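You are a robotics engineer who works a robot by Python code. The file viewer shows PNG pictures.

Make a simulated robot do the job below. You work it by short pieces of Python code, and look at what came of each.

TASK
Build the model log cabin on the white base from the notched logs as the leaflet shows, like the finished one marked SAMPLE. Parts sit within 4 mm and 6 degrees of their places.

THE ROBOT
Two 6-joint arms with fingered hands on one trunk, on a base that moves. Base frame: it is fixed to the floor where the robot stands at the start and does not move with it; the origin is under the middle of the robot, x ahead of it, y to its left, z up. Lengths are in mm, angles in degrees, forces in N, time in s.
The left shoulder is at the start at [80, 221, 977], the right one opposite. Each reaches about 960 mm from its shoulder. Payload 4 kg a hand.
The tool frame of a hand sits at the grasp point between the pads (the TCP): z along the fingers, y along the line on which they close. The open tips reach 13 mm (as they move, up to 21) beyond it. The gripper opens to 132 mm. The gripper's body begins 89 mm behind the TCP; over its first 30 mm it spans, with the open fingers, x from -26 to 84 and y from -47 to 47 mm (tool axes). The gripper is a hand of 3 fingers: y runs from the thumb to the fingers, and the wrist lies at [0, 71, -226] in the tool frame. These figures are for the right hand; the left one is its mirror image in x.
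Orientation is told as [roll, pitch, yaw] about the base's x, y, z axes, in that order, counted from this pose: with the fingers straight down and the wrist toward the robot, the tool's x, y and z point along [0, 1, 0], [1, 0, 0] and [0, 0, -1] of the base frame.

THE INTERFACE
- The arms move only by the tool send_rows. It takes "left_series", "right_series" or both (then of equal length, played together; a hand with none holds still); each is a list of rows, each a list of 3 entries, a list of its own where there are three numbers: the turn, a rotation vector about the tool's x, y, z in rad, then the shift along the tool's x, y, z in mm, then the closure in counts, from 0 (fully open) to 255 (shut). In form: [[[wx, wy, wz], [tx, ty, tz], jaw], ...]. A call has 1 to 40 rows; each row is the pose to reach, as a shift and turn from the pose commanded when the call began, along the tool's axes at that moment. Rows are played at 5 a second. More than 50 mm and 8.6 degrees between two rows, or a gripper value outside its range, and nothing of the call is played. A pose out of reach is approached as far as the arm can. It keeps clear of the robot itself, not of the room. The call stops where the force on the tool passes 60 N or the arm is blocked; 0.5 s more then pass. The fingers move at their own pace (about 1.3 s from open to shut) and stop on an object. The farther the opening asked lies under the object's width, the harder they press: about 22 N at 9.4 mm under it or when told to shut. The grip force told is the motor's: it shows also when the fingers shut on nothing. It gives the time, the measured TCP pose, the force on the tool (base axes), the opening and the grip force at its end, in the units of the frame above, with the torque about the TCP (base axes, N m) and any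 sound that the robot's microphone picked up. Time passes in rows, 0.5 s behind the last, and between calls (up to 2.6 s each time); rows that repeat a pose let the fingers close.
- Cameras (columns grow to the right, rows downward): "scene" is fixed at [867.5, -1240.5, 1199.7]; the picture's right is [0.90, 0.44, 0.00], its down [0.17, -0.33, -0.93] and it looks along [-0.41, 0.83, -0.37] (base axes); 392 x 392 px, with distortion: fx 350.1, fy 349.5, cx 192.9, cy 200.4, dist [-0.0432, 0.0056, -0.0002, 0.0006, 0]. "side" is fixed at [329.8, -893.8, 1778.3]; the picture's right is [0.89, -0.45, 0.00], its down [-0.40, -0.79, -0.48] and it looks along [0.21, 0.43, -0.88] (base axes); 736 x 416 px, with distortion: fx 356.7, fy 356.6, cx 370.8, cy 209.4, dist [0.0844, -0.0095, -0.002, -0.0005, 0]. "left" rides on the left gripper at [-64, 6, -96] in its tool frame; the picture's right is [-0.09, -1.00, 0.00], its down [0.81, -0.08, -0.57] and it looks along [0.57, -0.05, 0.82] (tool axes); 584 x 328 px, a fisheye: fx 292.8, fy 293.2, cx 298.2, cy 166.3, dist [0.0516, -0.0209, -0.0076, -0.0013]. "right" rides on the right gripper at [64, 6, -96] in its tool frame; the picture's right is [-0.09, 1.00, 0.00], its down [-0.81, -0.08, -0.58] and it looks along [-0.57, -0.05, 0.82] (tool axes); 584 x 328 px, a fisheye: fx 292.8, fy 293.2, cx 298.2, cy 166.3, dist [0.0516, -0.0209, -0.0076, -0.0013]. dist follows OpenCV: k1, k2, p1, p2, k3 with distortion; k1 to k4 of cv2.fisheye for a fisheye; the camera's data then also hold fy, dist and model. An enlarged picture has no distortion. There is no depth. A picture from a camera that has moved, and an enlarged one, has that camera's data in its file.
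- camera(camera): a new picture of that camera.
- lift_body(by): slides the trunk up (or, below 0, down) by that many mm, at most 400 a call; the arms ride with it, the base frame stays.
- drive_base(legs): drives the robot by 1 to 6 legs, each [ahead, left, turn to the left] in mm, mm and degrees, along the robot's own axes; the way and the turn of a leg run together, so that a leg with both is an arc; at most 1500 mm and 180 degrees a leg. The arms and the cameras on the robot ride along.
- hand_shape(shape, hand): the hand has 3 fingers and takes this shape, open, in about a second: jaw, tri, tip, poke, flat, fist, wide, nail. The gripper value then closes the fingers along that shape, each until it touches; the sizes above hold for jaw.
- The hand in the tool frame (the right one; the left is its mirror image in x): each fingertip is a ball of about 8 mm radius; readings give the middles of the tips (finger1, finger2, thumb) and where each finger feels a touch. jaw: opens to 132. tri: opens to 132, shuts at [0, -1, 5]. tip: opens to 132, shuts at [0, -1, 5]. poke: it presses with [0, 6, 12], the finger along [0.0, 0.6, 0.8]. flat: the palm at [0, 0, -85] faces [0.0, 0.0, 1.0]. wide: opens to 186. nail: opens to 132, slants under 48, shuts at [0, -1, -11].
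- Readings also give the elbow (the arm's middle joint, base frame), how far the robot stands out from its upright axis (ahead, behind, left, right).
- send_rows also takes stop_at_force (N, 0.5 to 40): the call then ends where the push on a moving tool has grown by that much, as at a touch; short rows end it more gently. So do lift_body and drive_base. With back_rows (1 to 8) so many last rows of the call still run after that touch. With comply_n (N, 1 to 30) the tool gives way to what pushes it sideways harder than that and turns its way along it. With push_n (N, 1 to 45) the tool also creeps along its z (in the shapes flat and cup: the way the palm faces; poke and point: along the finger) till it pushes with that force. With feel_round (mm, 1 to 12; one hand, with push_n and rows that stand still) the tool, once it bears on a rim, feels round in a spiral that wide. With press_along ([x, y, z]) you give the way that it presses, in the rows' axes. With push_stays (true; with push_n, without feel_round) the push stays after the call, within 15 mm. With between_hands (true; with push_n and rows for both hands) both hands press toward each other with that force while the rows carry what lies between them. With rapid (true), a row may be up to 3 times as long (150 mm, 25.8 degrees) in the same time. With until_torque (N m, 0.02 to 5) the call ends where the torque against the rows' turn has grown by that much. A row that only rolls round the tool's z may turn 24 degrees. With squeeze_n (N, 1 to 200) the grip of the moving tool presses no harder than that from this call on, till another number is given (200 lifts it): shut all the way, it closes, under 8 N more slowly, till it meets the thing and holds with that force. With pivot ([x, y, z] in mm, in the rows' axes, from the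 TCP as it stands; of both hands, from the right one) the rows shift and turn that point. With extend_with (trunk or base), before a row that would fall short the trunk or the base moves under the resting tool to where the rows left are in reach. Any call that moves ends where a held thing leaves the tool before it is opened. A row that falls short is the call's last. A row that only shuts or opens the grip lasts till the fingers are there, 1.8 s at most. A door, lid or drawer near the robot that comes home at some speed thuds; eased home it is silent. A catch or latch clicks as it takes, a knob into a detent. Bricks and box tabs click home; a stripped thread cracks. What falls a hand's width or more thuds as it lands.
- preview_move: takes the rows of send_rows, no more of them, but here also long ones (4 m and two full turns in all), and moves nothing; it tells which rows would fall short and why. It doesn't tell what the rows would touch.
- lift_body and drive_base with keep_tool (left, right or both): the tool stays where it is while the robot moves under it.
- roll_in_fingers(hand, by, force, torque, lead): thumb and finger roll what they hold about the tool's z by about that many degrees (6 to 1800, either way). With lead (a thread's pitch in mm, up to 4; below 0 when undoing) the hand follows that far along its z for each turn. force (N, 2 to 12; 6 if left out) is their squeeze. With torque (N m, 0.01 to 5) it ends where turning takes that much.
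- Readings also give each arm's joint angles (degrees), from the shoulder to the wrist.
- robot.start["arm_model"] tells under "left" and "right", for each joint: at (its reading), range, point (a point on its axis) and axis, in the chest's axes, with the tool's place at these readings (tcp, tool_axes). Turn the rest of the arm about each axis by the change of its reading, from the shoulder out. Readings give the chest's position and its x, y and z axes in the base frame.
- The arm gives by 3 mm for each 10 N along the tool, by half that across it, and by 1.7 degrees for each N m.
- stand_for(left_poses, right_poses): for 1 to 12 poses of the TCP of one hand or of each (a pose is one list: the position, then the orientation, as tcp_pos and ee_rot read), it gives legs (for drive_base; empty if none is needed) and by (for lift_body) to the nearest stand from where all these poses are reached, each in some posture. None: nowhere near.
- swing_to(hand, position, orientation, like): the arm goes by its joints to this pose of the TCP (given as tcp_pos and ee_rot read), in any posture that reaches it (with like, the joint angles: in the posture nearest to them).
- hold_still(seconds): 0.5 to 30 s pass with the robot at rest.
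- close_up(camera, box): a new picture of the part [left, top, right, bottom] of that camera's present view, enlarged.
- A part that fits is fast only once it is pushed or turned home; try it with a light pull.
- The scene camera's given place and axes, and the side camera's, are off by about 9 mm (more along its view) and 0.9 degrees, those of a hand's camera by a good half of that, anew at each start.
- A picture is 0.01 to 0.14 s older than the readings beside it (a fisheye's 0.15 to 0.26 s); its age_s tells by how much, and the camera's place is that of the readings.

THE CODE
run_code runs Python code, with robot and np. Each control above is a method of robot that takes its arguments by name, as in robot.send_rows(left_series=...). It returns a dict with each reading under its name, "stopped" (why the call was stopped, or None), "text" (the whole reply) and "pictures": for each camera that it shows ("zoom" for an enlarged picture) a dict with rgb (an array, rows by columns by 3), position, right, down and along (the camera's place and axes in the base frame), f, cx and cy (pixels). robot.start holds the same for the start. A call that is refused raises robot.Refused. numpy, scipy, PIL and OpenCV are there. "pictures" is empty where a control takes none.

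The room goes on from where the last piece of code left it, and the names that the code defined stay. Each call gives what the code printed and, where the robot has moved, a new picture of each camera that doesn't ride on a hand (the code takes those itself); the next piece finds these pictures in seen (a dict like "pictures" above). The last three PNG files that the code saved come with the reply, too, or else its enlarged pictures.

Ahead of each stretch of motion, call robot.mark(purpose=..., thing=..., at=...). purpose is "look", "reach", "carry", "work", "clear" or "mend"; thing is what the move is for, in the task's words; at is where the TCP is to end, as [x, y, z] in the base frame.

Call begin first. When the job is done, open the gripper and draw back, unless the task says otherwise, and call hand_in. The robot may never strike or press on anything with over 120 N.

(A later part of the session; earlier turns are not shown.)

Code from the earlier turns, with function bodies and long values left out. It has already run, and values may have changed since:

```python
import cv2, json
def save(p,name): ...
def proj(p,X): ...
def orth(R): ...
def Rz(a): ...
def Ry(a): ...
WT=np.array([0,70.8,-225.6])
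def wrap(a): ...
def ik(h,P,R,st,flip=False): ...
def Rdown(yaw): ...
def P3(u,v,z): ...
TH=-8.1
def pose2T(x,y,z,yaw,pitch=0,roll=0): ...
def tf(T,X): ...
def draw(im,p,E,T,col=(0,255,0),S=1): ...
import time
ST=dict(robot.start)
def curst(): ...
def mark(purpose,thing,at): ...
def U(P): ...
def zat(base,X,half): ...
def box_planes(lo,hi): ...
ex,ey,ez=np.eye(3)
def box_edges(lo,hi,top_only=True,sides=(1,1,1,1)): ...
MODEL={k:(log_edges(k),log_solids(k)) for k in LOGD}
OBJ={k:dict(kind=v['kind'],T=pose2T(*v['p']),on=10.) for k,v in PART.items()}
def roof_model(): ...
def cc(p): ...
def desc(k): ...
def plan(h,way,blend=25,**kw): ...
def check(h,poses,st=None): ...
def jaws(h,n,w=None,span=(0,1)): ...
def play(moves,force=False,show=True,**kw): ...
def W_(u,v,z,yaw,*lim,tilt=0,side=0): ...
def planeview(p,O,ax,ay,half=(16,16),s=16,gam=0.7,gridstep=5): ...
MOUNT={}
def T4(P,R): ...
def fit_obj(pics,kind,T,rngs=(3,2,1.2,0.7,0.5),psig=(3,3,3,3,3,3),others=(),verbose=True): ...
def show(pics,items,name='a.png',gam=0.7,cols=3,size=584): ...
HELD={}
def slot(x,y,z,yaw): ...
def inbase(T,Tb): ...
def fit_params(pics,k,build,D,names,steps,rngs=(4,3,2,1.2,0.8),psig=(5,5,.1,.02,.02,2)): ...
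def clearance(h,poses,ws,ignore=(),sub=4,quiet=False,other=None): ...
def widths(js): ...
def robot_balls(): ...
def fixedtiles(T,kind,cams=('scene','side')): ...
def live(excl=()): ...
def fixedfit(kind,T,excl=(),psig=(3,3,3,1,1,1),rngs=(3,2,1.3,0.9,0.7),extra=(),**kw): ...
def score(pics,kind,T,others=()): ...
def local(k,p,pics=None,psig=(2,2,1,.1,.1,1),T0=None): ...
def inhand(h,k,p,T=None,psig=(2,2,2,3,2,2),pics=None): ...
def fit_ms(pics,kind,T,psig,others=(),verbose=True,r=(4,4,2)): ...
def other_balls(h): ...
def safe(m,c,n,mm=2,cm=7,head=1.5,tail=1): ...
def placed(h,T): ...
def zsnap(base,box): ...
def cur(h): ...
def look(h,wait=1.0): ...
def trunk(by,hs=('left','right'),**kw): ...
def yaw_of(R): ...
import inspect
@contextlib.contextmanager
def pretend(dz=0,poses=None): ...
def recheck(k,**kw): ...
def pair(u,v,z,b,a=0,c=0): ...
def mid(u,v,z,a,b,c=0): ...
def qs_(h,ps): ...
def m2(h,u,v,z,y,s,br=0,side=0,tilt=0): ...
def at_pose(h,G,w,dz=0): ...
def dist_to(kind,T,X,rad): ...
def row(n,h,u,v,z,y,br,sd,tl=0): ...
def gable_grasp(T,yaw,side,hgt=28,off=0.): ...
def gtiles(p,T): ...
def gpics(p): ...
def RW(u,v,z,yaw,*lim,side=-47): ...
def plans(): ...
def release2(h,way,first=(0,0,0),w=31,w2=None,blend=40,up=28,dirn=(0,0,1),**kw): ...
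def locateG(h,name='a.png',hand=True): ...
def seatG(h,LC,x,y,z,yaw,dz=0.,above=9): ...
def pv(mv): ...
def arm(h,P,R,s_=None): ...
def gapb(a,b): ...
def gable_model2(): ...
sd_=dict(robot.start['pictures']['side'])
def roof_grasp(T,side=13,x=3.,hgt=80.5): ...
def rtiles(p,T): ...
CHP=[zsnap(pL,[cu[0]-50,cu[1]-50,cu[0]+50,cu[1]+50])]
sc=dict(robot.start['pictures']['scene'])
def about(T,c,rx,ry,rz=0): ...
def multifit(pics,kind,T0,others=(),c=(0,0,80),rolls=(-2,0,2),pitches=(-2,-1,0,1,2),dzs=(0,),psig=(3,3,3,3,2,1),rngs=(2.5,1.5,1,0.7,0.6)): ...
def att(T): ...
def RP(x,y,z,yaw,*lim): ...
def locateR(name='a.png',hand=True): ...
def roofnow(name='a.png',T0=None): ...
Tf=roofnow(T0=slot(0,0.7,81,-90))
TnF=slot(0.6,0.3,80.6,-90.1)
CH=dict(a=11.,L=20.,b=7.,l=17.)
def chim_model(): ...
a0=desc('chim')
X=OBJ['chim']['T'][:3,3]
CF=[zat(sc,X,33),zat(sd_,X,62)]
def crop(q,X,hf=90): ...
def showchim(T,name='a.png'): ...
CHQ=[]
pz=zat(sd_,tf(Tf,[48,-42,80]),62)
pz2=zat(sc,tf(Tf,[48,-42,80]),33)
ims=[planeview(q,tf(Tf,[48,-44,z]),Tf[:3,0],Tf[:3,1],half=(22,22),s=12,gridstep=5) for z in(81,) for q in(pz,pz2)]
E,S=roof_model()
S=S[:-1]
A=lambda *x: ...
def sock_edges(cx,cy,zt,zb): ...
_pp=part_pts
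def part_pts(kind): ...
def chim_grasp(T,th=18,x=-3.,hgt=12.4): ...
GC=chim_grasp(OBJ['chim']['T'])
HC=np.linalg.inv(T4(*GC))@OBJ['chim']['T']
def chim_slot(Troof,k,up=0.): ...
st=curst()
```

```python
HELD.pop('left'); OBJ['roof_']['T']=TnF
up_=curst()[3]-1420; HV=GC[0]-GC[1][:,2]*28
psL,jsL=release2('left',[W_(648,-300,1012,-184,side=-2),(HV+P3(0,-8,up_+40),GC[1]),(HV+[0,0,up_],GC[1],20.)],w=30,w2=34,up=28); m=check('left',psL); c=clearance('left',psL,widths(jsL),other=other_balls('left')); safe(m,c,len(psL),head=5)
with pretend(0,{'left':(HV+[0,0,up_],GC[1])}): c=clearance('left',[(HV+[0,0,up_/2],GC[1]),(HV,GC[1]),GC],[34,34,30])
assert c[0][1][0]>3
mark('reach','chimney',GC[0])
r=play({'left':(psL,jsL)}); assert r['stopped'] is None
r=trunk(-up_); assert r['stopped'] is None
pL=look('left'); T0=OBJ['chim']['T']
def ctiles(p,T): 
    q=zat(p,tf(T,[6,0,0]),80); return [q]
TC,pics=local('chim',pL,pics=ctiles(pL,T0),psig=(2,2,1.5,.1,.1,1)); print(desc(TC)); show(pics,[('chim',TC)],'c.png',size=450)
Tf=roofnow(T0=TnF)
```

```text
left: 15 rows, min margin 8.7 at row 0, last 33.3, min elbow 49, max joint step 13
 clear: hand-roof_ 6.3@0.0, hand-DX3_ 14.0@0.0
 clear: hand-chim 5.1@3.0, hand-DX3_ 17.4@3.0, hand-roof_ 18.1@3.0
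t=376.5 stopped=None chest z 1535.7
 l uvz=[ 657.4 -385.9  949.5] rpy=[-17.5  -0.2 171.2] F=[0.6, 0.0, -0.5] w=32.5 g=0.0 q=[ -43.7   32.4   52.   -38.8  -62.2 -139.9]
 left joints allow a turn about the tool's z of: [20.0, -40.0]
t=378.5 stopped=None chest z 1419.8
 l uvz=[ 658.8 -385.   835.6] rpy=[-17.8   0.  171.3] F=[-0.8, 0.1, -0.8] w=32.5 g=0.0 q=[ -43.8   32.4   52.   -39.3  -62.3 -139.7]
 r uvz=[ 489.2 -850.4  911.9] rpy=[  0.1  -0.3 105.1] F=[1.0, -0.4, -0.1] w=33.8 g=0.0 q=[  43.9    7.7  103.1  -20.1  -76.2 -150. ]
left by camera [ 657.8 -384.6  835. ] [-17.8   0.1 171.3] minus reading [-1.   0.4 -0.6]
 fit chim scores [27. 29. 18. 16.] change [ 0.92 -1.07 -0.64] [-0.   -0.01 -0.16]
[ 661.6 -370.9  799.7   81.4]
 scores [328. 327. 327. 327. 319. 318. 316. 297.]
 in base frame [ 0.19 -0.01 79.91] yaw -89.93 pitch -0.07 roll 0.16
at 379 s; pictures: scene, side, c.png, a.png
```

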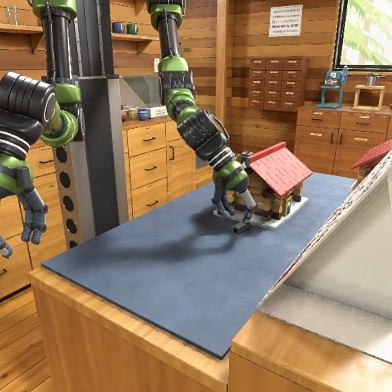

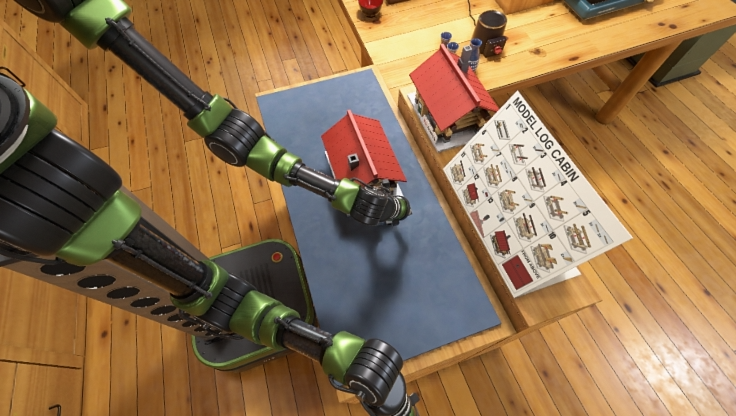

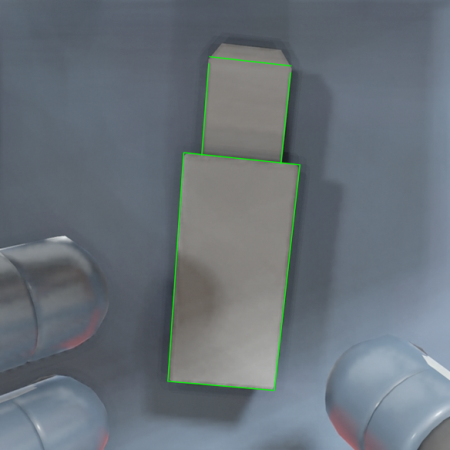

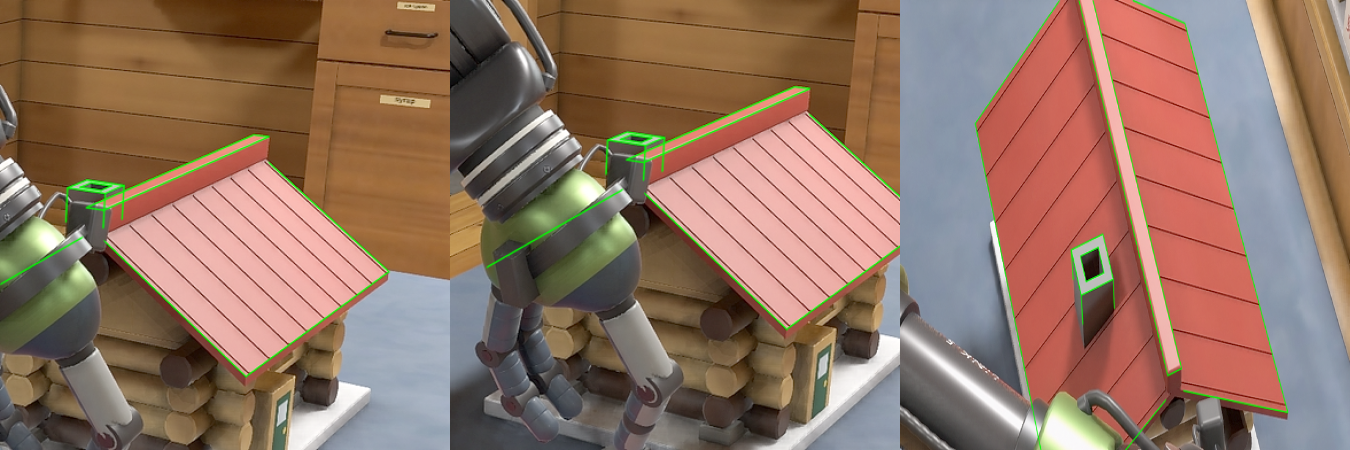

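```python
TnF=Tf.copy(); OBJ['roof_']['T']=TnF
GC=chim_grasp(TC); cam_now=U(np.array(pL['position'])); cam_end=U(GC[0]+GC[1]@MOUNT['left'][0]); print('camera now',cam_now,'at the grip',cam_end,'roof end v',U(tf(TnF,[125,0,0]))[1])
assert cam_end[1]<-314-28
z=GC[1][:,2]
ps=plan('left',[(GC[0]-z*10,GC[1],7.),(GC[0],GC[1],3.5)],blend=3,a0=0.8,a1=0.45); check('left',ps); js=jaws('left',len(ps),28,(0,0.4))
mark('reach','chimney',GC[0])
r=play({'left':(ps+[GC,GC],js+[js[-1],255.])},squeeze_n=7,stop_at_force=6); assert r['stopped'] is None
pL=look('left'); OBJ['chim']['live']=False; print(ST['left_fingertips'])
X=np.linalg.inv(T4(*GC))@TC; X[1,3]=0; T0=T4(*pL['tcp'])@X
T,pics=inhand('left','chim',pL,T0,psig=(2,3,1,3,.3,3),pics=ctiles(pL,T0)); show(pics,[('chim',T)],'c.png',size=450)
```

```text
camera now [ 656.8 -353.   946.2] at the grip [ 659.6 -344.1  918.3] roof end v -314.02318819436744
left: 8 rows, min margin 33.2 at row 0, last 36.5, min elbow 42, max joint step 2
t=381.7 stopped=None chest z 1419.8
 l uvz=[ 661.  -375.3  806.3] rpy=[-17.9   0.  171.3] F=[-0.4, 0.5, 0.4] w=17.3 g=6.9 q=[ -43.    33.2   45.6  -41.1  -57.5 -136.3]
 left_mean force: [-0.24, 0.07, 0.14]
 left_touch: [[-11.9, 10.5, 6.0], [11.3, 10.4, 4.6], [0.2, -9.6, 3.9]]
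 right_mean force: [-0.2, -0.24, 0.01]
 left joints allow a turn about the tool's z of: [20.0, -30.0]
left by camera [ 660.4 -376.7  805.7] [-18.   -0.  171.3] minus reading [-0.6 -1.4 -0.6]
[[-12.4, 16.5, 5.0], [12.4, 17.7, 5.3], [0.1, -15.3, 3.8]]
 fit chim scores [29. 29. 22. 14.] change [-1.22  0.43  1.01] [-1.09 -0.05  0.04]
 in hand: centre [-1.27  0.43  7.07] axis [-54.52   0.04  17.64] up [-17.64   1.1  -54.51]
at 382 s; pictures: scene, side, c.png
```

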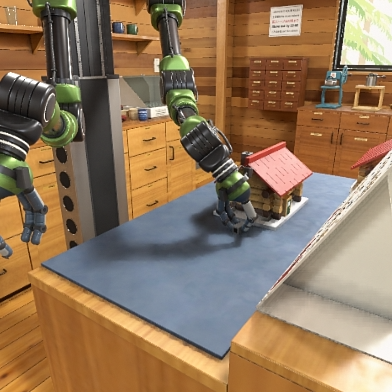

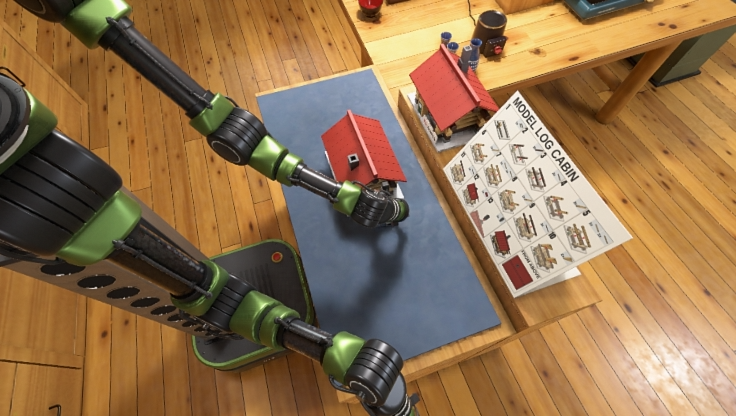

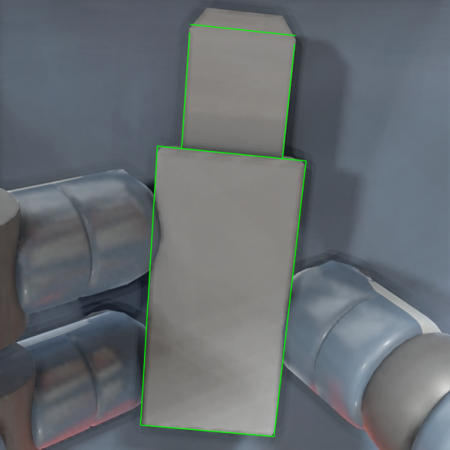

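```python
def CP(up,*lim,Tr=None):
    Tt=chim_slot(TnF if Tr is None else Tr,3,up)@np.linalg.inv(HELD['left'][1]); return (Tt[:3,3],Tt[:3,:3])+tuple(lim)
P,R=cur('left'); PS=CP(0); print(U(PS[0]))
way=[(P-R[:,2]*30,R,15.),W_(640,-425,925,-172,side=2),W_(598,-365,1015,-128,side=40),(CP(45)[0]+P3(-6,-25,0),CP(0)[1]),CP(38),CP(27,12.)]
psL=plan('left',way,blend=40); m=check('left',psL); c=clearance('left',psL,18,other=other_balls('left')); print(qs_('left',psL)[:,[2,3,4,5]].T)
print(pv({'left':psL})[:200])
```

```text
[ 594.2 -233.5  985.1]
left: 25 rows, min margin 20.8 at row 20, last 23.0, min elbow 42, max joint step 9
 clear: held-roof_ 8.6@25.0, held-base 15.4@0.0, hand-DX3_ 17.8@0.0, hand-roof_ 18.3@0.0, hand-DX2_ 27.9@0.0
[[  42   44   47   54   62   69   76   83   89   95  100  104  108  112  114  115  115  114  113  112  111  111  110  110  110]
 [ -42  -41  -40  -37  -34  -32  -30  -31  -33  -34  -36  -39  -41  -44  -49  -55  -61  -66  -71  -75  -77  -77  -77  -77  -77]
 [ -56  -58  -59  -64  -68  -73  -76  -78  -79  -80  -82  -83  -84  -85  -86  -86  -87  -89  -91  -93  -94  -92  -92  -92  -92]
 [-136 -136 -138 -138 -135 -132 -127 -121 -115 -109 -102  -95  -88  -81  -72  -64  -56  -47  -39  -32  -26  -26  -25  -24  -24]]
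every row is in reach
left fingertips at the last pose, as now bent (base frame): [[553.0, -332.0, 1001.0], [561.0, -333.0, 1024.0], [561.0, -299.0, 1012.0]]
at 382 s; pictures: scene, side
```

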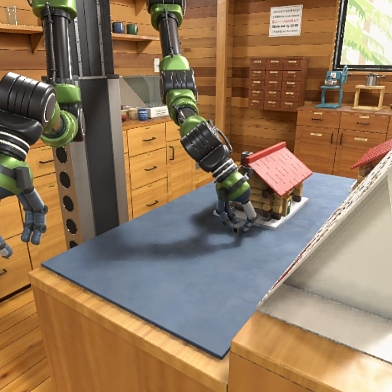

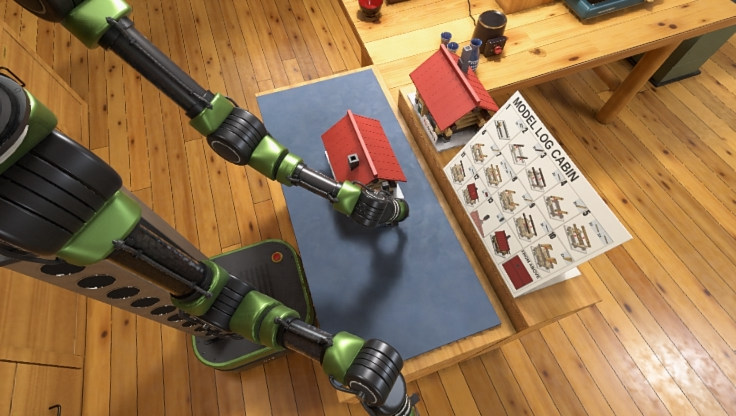

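```python
mark('carry','chimney to the roof socket',PS[0])
r=play({'left':(psL,jaws('left',len(psL)))}); assert r['stopped'] is None
def chim_measure(name='a.png'):
    p=look('left'); T0=T4(*p['tcp'])@HELD['left'][1]; pics=ctiles(p,T0)
    Th,pics=inhand('left','chim',p,T0,psig=(1,1.5,1,3,1,2),pics=pics)
    Ts0=TnF@pose2T(45.1,-39.9,80,0)
    sp=[zat(p,tf(Ts0,[0,0,2]),70)]; Tsh=fit_ms(sp,'sock',Ts0,(2.5,2.5,2.5,.3,.3,.4),[('chim',Th)],r=(3,3,3))
    ft=[zat(sc,tf(Ts0,[0,0,22]),33),zat(sd_,tf(Ts0,[0,0,22]),62)]; B=robot_balls()
    for q in ft: q['balls']=B; q['tips']=None
    Tsf=fit_obj(ft,'sock',Ts0,rngs=(1.5,1,0.6),psig=(1,1,1,.2,.2,.3),others=[('chim',Th)],verbose=False)
    T1=Th.copy(); T1[:3,3]+=Tsf[:3,3]-Tsh[:3,3]
    Tcf=fit_ms(ft,'chim',T1,(2,2,2,3,1,1),[('roof',TnF)],r=(2.5,2.5,2.5))
    def rel(Ts,Tc,n):
        tip=tf(Tc,[37.8,0,0])-Ts[:3,3]; ax=-Tc[:3,0]; yw=wrap(np.degrees(np.arctan2(Tc[1,1],Tc[0,1])-np.arctan2(Ts[1,0],Ts[0,0]))*4)/4
        with np.printoptions(precision=2): print(f' {n}: peg tip minus hole (u,v,z)',U(tip),'lean (u,v) deg',np.degrees(U(ax)[:2]),'twist',round(yw,2))
        return U(tip),np.degrees(U(ax)[:2]),yw
    a=rel(Tsh,Th,'hand'); b=rel(Tsf,Tcf,'fixed'); ims=[]
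    for q,it,hf in [(pics[0],[('chim',Th),('sock',Tsh)],None),(sp[0],[('chim',Th),('sock',Tsh)],None)]+[(q,[('chim',Tcf),('sock',Tsf)],110) for q in ft]:
        S=2; im=cv2.resize(np.clip(255*(q['rgb']/255.)**0.6,0,255).astype(np.uint8),None,fx=S,fy=S,interpolation=cv2.INTER_CUBIC)
        for (k,T),col in zip(it,((0,255,0),(255,0,255))): draw(im,cc(q),MODEL[k][0],T,col,S=S)
        if hf: u,v=(proj(cc(q),tf(Ts0,[0,0,22]))*S).astype(int); hf*=S; im=np.pad(im,((hf,hf),(hf,hf),(0,0)))[v:v+2*hf,u:u+2*hf]
        ims.append(cv2.resize(im,(460,460),interpolation=cv2.INTER_AREA))
    save(np.hstack(ims),name); return dict(p=p,Th=Th,Tsh=Tsh,Tcf=Tcf,Tsf=Tsf,hand=a,fixed=b)
CM=chim_measure()
```

```text
t=387.0 stopped=None chest z 1419.6
 l uvz=[ 593.5 -234.  1013.3] rpy=[ 72.1   0.1 -91.1] F=[0.5, 0.3, -0.6] w=17.0 g=7.0 q=[-49.8  -7.8 110.8 -76.8 -92.8 -24.4]
 left_touch: [[-12.0, 10.8, 5.7], [11.2, 11.2, 5.0], [0.0, -9.2, 3.6]]
 left joints allow a turn about the tool's z of: [140.0, -200.0]
left by camera [ 593.  -234.  1011.7] [ 72.1   0.1 -91.1] minus reading [-0.5  0.1 -1.6]
 fit chim scores [36. 47. 27. 23.] change [-0.16  0.26 -0.92] [ 0.28 -1.96 -0.08]
 in hand: centre [-0.83  0.67  7.9 ] axis [-55.09   0.    15.77] up [-15.77   0.82 -55.08]
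 fit sock scores [37.  8. 11.  8.] change [ 0.19  3.37 -4.59] [-0.06 -0.   -0.06]
 fit chim scores [48. 46. 42. 35.] change [ 2.5  -1.57 -0.81] [ 1.46  0.03 -0.69]
 hand: peg tip minus hole (u,v,z) [-4.99 -0.42 13.32] lean (u,v) deg [ 1.92 -0.09] twist -0.04
 fixed: peg tip minus hole (u,v,z) [-4.23  1.61 10.8 ] lean (u,v) deg [ 1.87 -0.77] twist -1.51
at 387 s; pictures: scene, side, a.png
```

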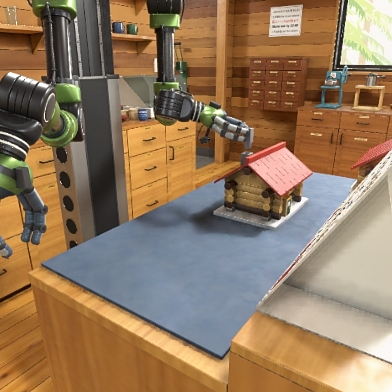

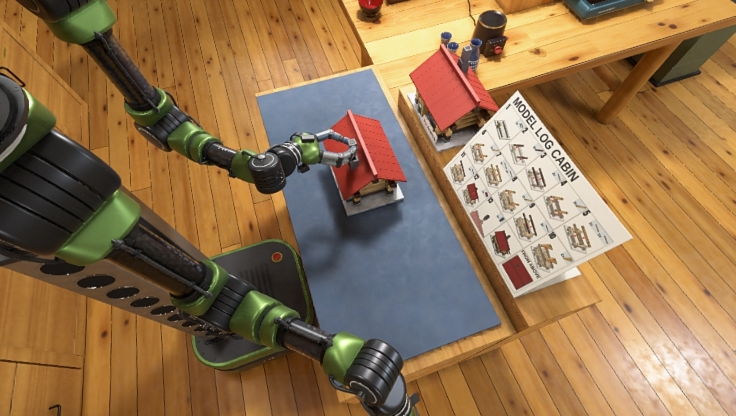

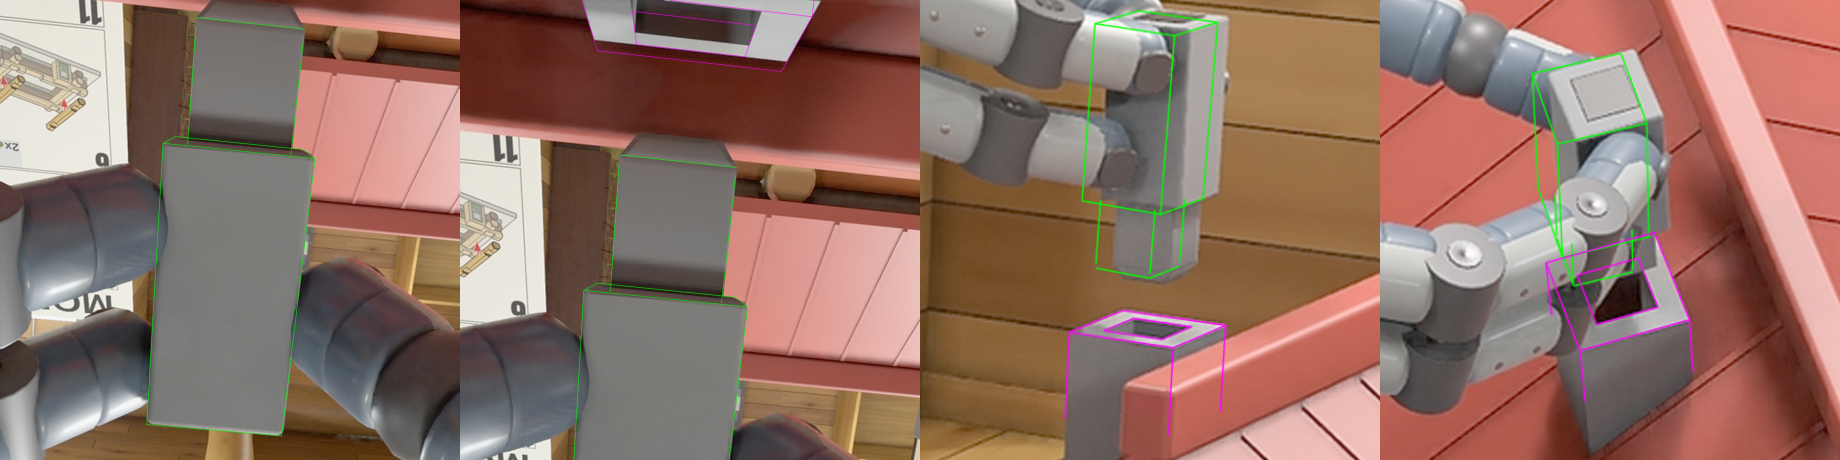

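```python
H0c=np.eye(4); H0c[:3,:3]=orth(np.array([[-54.52,0.04,17.64],np.cross([-17.64,1.1,-54.51],[-54.52,0.04,17.64])/57.3,[-17.64,1.1,-54.51]]).T/57.3); H0c[:3,3]=[-1.2,0.5,7.2]; HELD['left']=('chim',H0c)
def chim_measure(name='a.png',up=27):
    p=look('left'); T0=T4(*p['tcp'])@HELD['left'][1]; Ts0=TnF@pose2T(45.1,-39.9,80,0); C=tf(Ts0,[0,0,up*0.8])
    ft=[zat(sc,C,33),zat(sd_,C,62)]; B=robot_balls()
    for q in ft: q['balls']=B; q['tips']=None
    Tsf=fit_obj(ft,'sock',Ts0,rngs=(1.5,1,0.6),psig=(1,1,1,.2,.2,.3),others=[('chim',T0)],verbose=False); oth=[('roof',TnF)]; out=[]
    for du in(-2,0,2):
        for dv in(-2,0,2):
            for dz in(-1.5,1.5):
                T=T0.copy(); T[:3,3]+=P3(du,dv,dz); T=fit_obj(ft,'chim',T,rngs=(1.5,1,0.7,0.5),psig=(2,2,2,2,1,1),others=oth,verbose=False); out.append((score(ft,'chim',T,oth),T))
    out.sort(key=lambda x:-x[0]); print(' scores',np.round([o[0] for o in out[:8]])); Tcf=out[0][1]
    def rel(Ts,Tc,n):
        tip=tf(Tc,[37.8,0,0])-Ts[:3,3]; ax=-Tc[:3,0]; yw=wrap(np.degrees(np.arctan2(Tc[1,1],Tc[0,1])-np.arctan2(Ts[1,0],Ts[0,0]))*4)/4
        with np.printoptions(precision=2): print(f' {n}: peg tip minus hole (u,v,z)',U(tip),'lean (u,v) deg',np.degrees(U(ax)[:2]),'twist',round(yw,2))
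        return U(tip),np.degrees(U(ax)[:2]),yw
    a=rel(Ts0,T0,'readings'); b=rel(Tsf,Tcf,'fixed'); ims=[]
    for q in ft:
        S=3; hf=100*S; im=cv2.resize(np.clip(255*(q['rgb']/255.)**0.6,0,255).astype(np.uint8),None,fx=S,fy=S,interpolation=cv2.INTER_CUBIC)
        for k,T,col in(('chim',Tcf,(0,255,0)),('sock',Tsf,(255,0,255))): draw(im,cc(q),MODEL[k][0],T,col,S=S)
        u,v=(proj(cc(q),C)*S).astype(int); ims.append(np.pad(im,((hf,hf),(hf,hf),(0,0)))[v:v+2*hf,u:u+2*hf])
    sh=T0[:3,3]-Tcf[:3,3]; Tsh=Tsf.copy(); Tsh[:3,3]+=sh; q=zsnap(p,[215,0,385,170]); im=np.clip(255*(q['rgb']/255.)**0.6,0,255).astype(np.uint8)
    draw(im,cc(q),MODEL['chim'][0],T0,(0,255,0)); draw(im,cc(q),MODEL['sock'][0],Tsh,(255,0,255)); ims.append(cv2.resize(im,(600,600)))
    save(np.hstack(ims),name); return dict(p=p,T0=T0,Tcf=Tcf,Tsf=Tsf,fixed=b)
CM=chim_measure()
```

```text
left by camera [ 593.  -234.  1011.7] [ 72.1   0.1 -91.1] minus reading [-0.5  0.1 -1.6]
 scores [66. 59. 54. 49. 49. 45. 43. 40.]
 readings: peg tip minus hole (u,v,z) [-1.1  -0.48  8.59] lean (u,v) deg [-0.04 -0.01] twist 0.19
 fixed: peg tip minus hole (u,v,z) [ 0.92  0.38 11.19] lean (u,v) deg [ 0.16 -0.05] twist 1.04
at 387 s; pictures: a.png
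```

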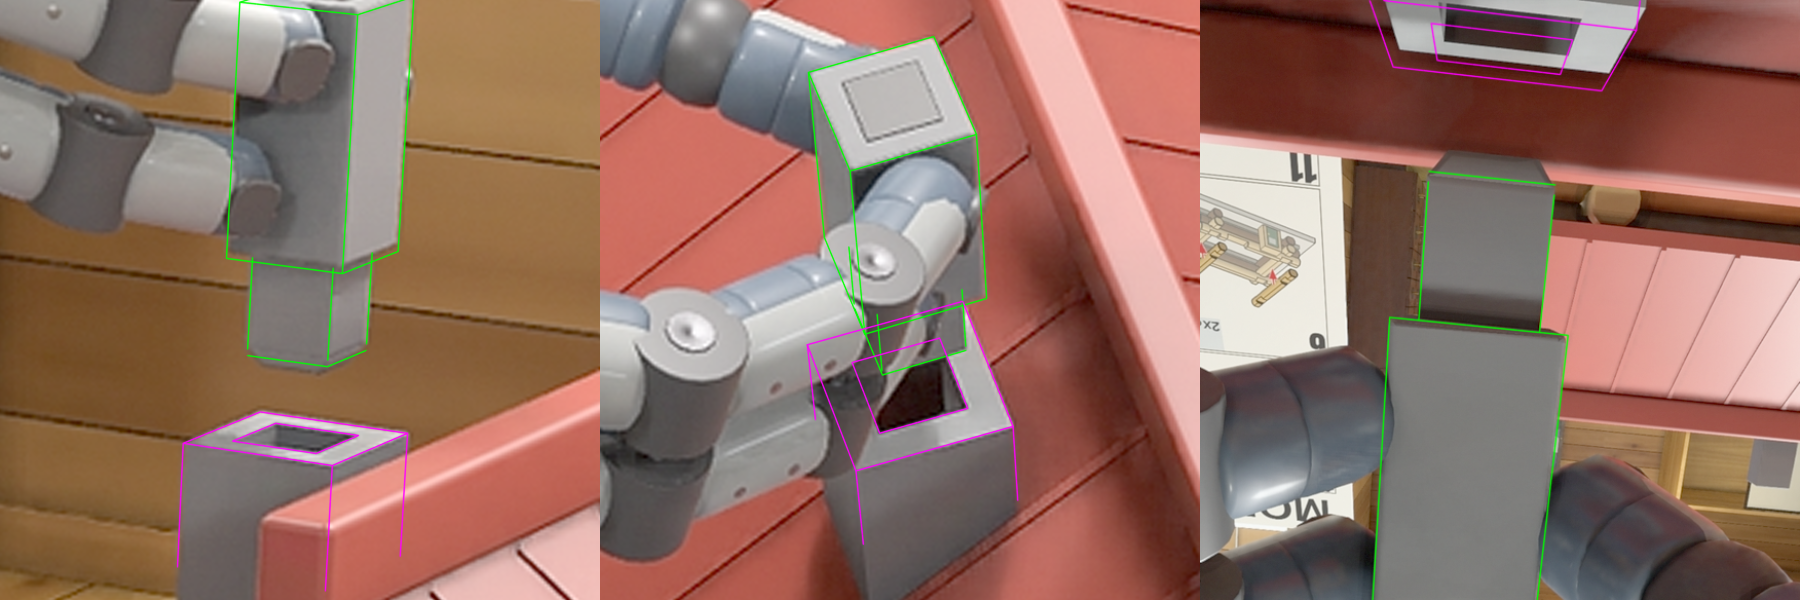

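```python
P,R=cur('left'); c0=tf(CM['T0'],[0,0,0]); Rc=Rz(-0.7); R1=Rc@R; P1=c0+Rc@(P-c0)+P3(-0.7,0,0)
way=[(P1+[0,0,-7.5],R1,4.),(P1+[0,0,-16],R1,2.5),(P1+[0,0,-29.3],R1,3.5)]
ps=plan('left',way,blend=2,a0=0.6,a1=0.4); check('left',ps)
mark('carry','chimney into the roof socket',ps[-1][0])
r=play({'left':(ps,jaws('left',len(ps)))},stop_at_force=3)
CM=chim_measure(up=15)
```

```text
left: 12 rows, min margin 22.8 at row 0, last 24.5, min elbow 106, max joint step 1
t=390.0 stopped=None chest z 1419.6
 l uvz=[ 592.7 -233.8  984.9] rpy=[ 72.    0.2 -91.6] F=[-0.3, 0.4, -0.6] w=17.5 g=7.0 q=[-49.8  -8.4 106.6 -76.5 -91.2 -19.9]
 left_touch: [[-11.3, 11.2, 4.3], [10.9, 9.5, 5.2], [0.1, -8.8, 4.4]]
 left joints allow a turn about the tool's z of: [130.0, -200.0]
left by camera [ 592.4 -234.8  983. ] [ 72.    0.2 -91.6] minus reading [-0.3 -1.  -1.9]
 scores [63. 60. 46. 39. 36. 36. 36. 34.]
 readings: peg tip minus hole (u,v,z) [ -1.74  -1.3  -20.13] lean (u,v) deg [ 0.02 -0.12] twist -0.37
 fixed: peg tip minus hole (u,v,z) [ -0.05  -0.33 -17.24] lean (u,v) deg [-0.59  0.51] twist 0.19
at 390 s; pictures: scene, side, a.png
```

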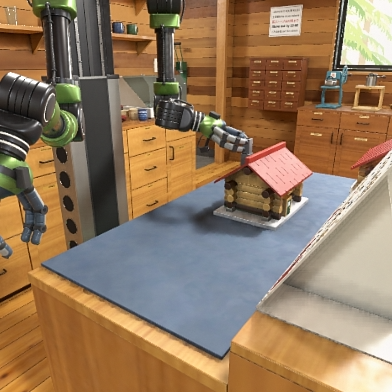

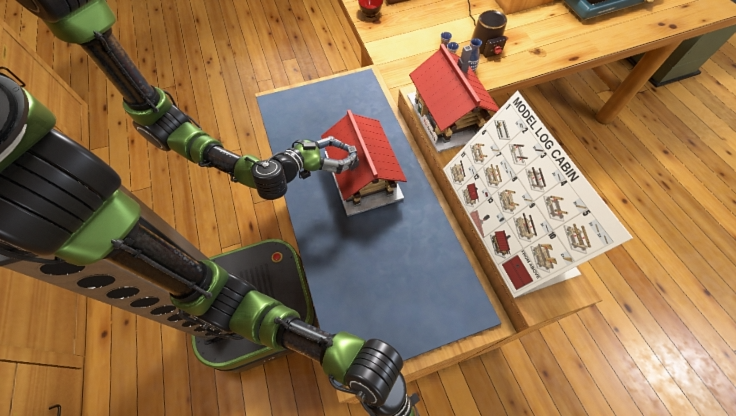

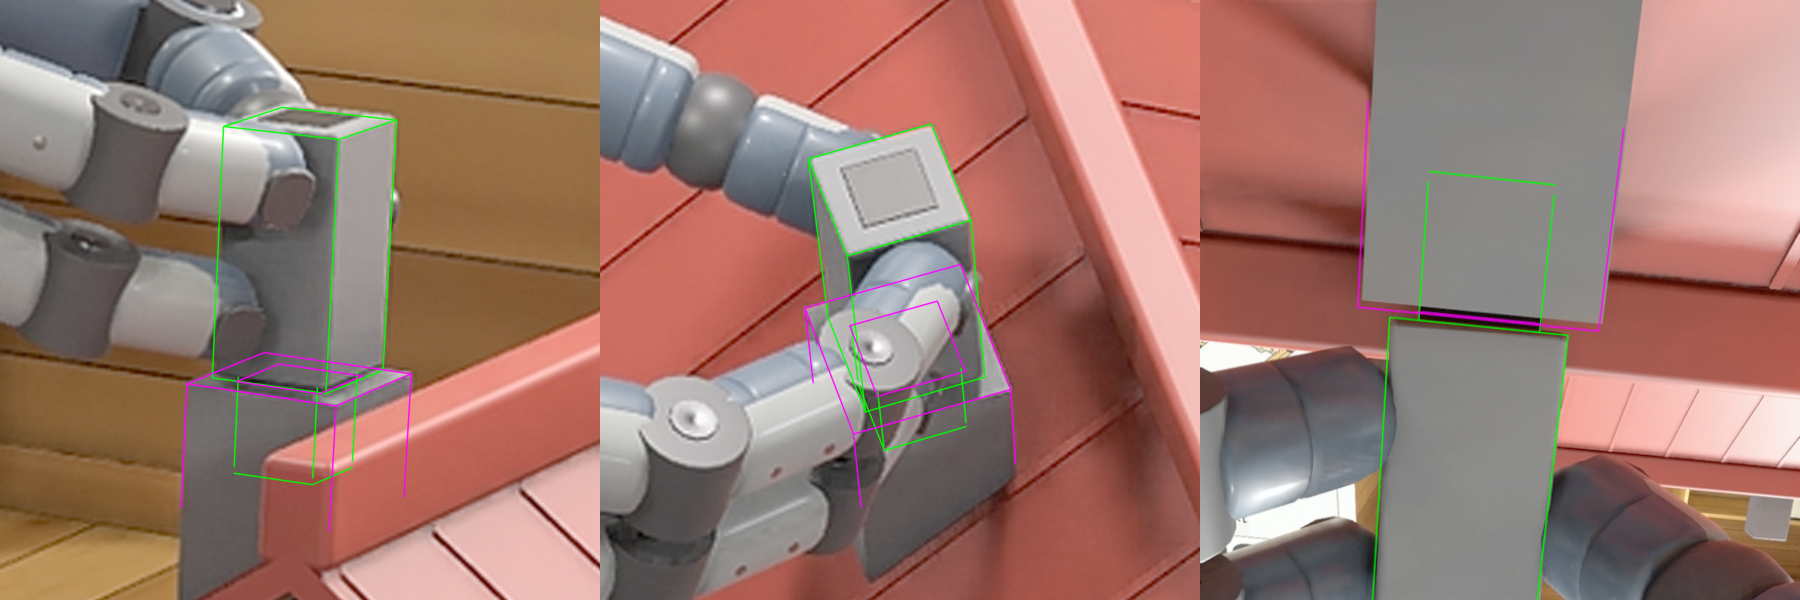

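```python
P,R=cur('left'); ps=[(P+[0,0,-z],R) for z in(0.8,1.6,2.3)]
mark('work','press the chimney home in its socket',ps[-1][0])
r=play({'left':(ps,jaws('left',len(ps)))},stop_at_force=3)
CM=chim_measure(up=15)
```

```text
t=390.8 stopped=None chest z 1419.6
 l uvz=[ 593.  -233.3  983.7] rpy=[ 72.1   0.1 -91.6] F=[0.1, 0.4, 1.5] w=17.5 g=6.8 q=[-49.7  -8.4 106.4 -76.5 -91.1 -19.7]
 left_touch: [[-11.3, 10.8, 5.2], [10.9, 10.0, 4.4], [0.6, -9.2, 4.7]]
 left joints allow a turn about the tool's z of: [130.0, -200.0]
left by camera [ 593.4 -232.4  983.5] [ 72.    0.2 -91.5] minus reading [ 0.4  0.9 -0.2]
 scores [62. 62. 60. 60. 59. 59. 44. 39.]
 readings: peg tip minus hole (u,v,z) [ -0.74   1.18 -19.62] lean (u,v) deg [ 0.02 -0.17] twist -0.23
 fixed: peg tip minus hole (u,v,z) [ -1.47   2.02 -17.95] lean (u,v) deg [1.61 1.29] twist -0.22
at 391 s; pictures: scene, side, a.png
```

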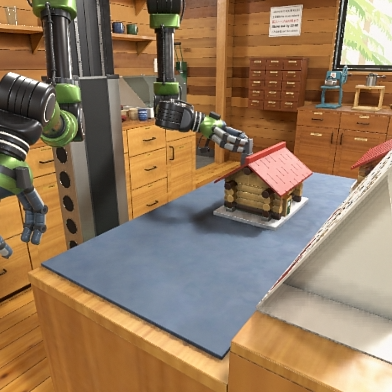

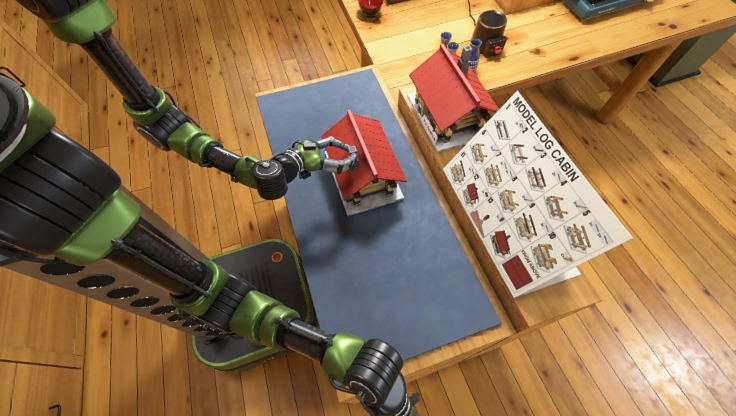

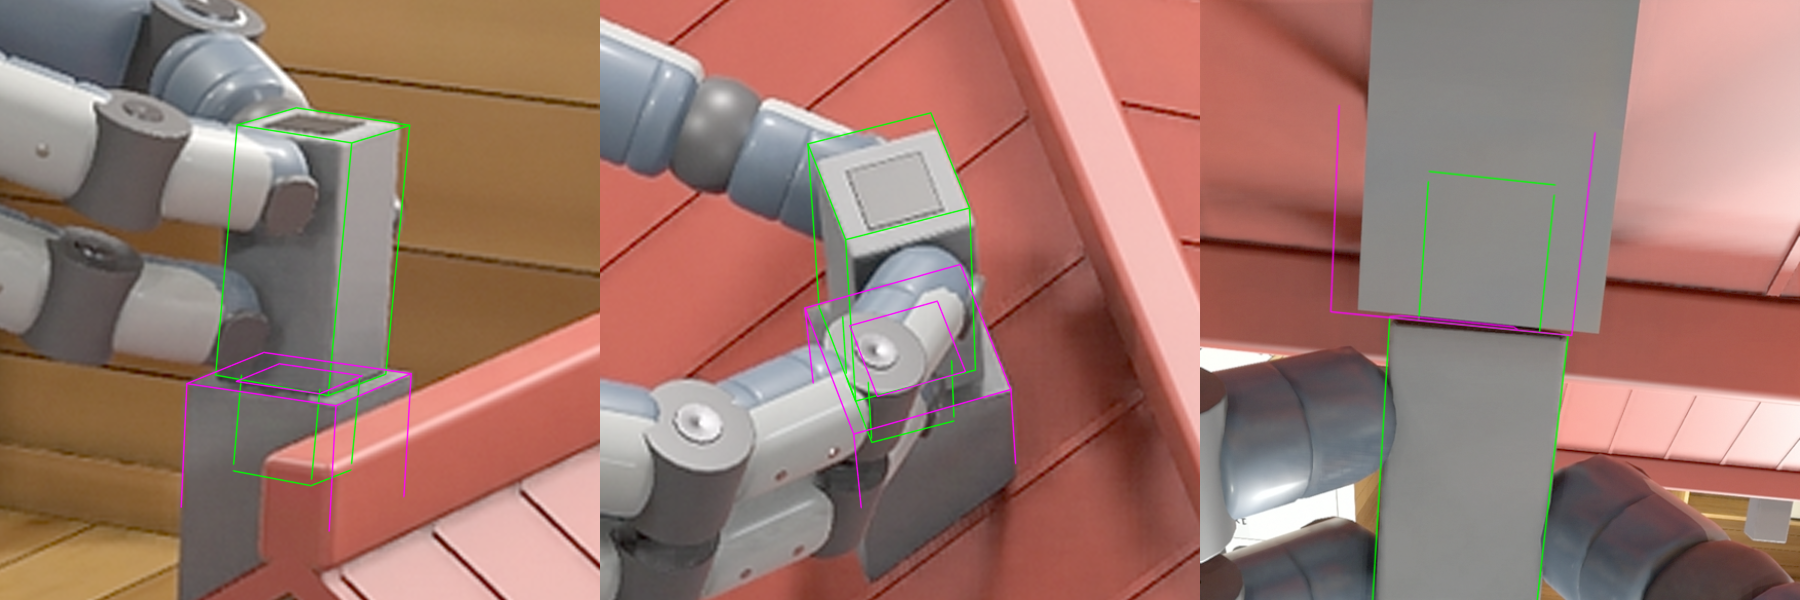

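```python
placed('left',chim_slot(TnF,3)); P,R=cur('left'); dn=P3(-0.9,0,0.43)
psL,jsL=release2('left',[(P+P3(-125,25,75),Rz(-6)@R@Ry(-14))],w=36,w2=50,up=30,dirn=dn); m=check('left',psL); c=clearance('left',psL,widths(jsL),other=other_balls('left')); safe(m,c,len(psL),head=5)
mark('clear','finished cabin',psL[-1][0])
r=play({'left':(psL,jsL)}); assert r['stopped'] is None
time.sleep(1.5)
Tb=OBJ['base']['T']; Tbf,ftb=fixedfit('base',Tb,excl=['base'],psig=(2,2,1,.1,.1,.5),verbose=False); print('base',desc(Tbf),'was',desc(Tb))
for k in [k for k in OBJ if k.endswith('_') and k not in('roof_','chim_')]:
    try:
        T=OBJ[k]['T']; kind=OBJ[k]['kind']; ft=fixedtiles(T,kind); Tf_=fit_obj(ft,kind,T,rngs=(1.5,1,0.7),psig=(1.5,1.5,1.5,1,.4,.4),others=live([k]),verbose=False); print(f'{k:5s}',end=''); inbase(Tf_,Tb)
    except Exception as e: print(k,'hidden',e)
print('roof ',end=''); Tf=roofnow('c.png',T0=TnF)
T=OBJ['chim_']['T']; ft=fixedtiles(T,'chim'); Tc_=fit_obj(ft,'chim',T,rngs=(1.2,0.8,0.5),psig=(1.5,1.5,1.5,2,1,1),others=live(['chim_']),verbose=False); print('chimney',(np.linalg.inv(Tb)@Tc_)[:3,3],'lean',np.degrees(U(Tc_[:3,0])[:2]))
a=zat(sc,tf(Tb,[0,0,95]),58); b=zsnap(sd_,[300,40,300+260,40+147+30]); pL=look('left',0)
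save(np.hstack([cv2.resize(a['rgb'],(700,700),interpolation=cv2.INTER_CUBIC),cv2.resize(b['rgb'],(int(700*b['rgb'].shape[1]/b['rgb'].shape[0]),700),interpolation=cv2.INTER_CUBIC)]),'a.png'); save(cv2.resize(pL['rgb'][::-1,::-1],None,fx=2,fy=2,interpolation=cv2.INTER_CUBIC),'d.png')
```

```text
left: 12 rows, min margin 6.9 at row 11, last 6.9, min elbow 106, max joint step 7
 clear: hand-chim_ 6.1@0.0, hand-roof_ 6.2@0.0
t=394.5 stopped=None chest z 1419.6
 l uvz=[ 468.1 -207.1 1056.1] rpy=[ 58.    0.3 -97.6] F=[0.1, 0.4, 0.3] w=49.7 g=0.1 q=[ -63.   -20.2  137.1  -72.3 -108.8  -43.8]
 left joints allow a turn about the tool's z of: [120.0, -20.0]
base [ 640.6 -186.3  801.4   -0.2] was [ 640.6 -189.   802.2   -0.2]
DS1_  in base frame [-0.46 79.87 10.82] yaw 0.05 pitch -0.05 roll 0.07
DS2_  in base frame [  0.5  -80.1   10.71] yaw 0.04 pitch 0.04 roll 0.8
DL1_  in base frame [-55.34  -0.08  20.12] yaw -89.71 pitch -0.04 roll -1.86
DL2_  in base frame [54.76  0.13 20.23] yaw -89.75 pitch -0.05 roll -0.69
LS2_  in base frame [-0.31 80.08 30.68] yaw -179.93 pitch 0.19 roll 0.01
LS5_  in base frame [  0.77 -80.52  30.48] yaw 0.34 pitch -0.07 roll 4.03
LL2_  in base frame [-54.39  -0.47  40.17] yaw 90.46 pitch -0.06 roll -1.37
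W1_   in base frame [54.76  0.06 40.02] yaw 90.35 pitch 0.11 roll -0.3
LS1_  in base frame [-0.21 80.1  50.31] yaw 179.98 pitch 0.15 roll -0.02
LS6_  in base frame [  0.85 -80.83  51.02] yaw -0.18 pitch 0.02 roll -0.04
LL1_  in base frame [-54.87  -0.31  60.2 ] yaw -89.82 pitch -0.08 roll 0.99
W2_   in base frame [55.07 -0.29 59.89] yaw 90.28 pitch 0.1 roll 0.21
LS3_  in base frame [ 0.12 80.31 70.33] yaw -0.14 pitch -0.02 roll -0.09
LS4_  in base frame [  0.47 -80.11  70.63] yaw -0.18 pitch -0.05 roll -0.34
DX2_  in base frame [55.39  0.82 79.71] yaw 90.11 pitch 0.1 roll 0.76
DX1_  in base frame [-55.61   0.67  79.76] yaw -89.82 pitch -0.17 roll -0.36
G1_   in base frame [  0.57 -79.21  80.01] yaw 0.18 pitch -0.01 roll 0.04
G2_ hidden need at least one array to concatenate
DX3_  in base frame [ -0.28   0.65 131.8 ] yaw 90.15 pitch 0.16 roll 0.26
roof  scores [303. 303. 300. 299. 299. 298. 292. 259.]
 in base frame [ 0.15 -0.08 79.95] yaw -89.89 pitch -0.06 roll 0.14
chimney [-39.5 -45.2 179.7] lean [0.  0.4]
left by camera [ 466.3 -208.5 1054.9] [ 58.    0.2 -97.7] minus reading [-1.7 -1.4 -1.2]
at 394 s; pictures: scene, side, c.png, a.png, d.png
```

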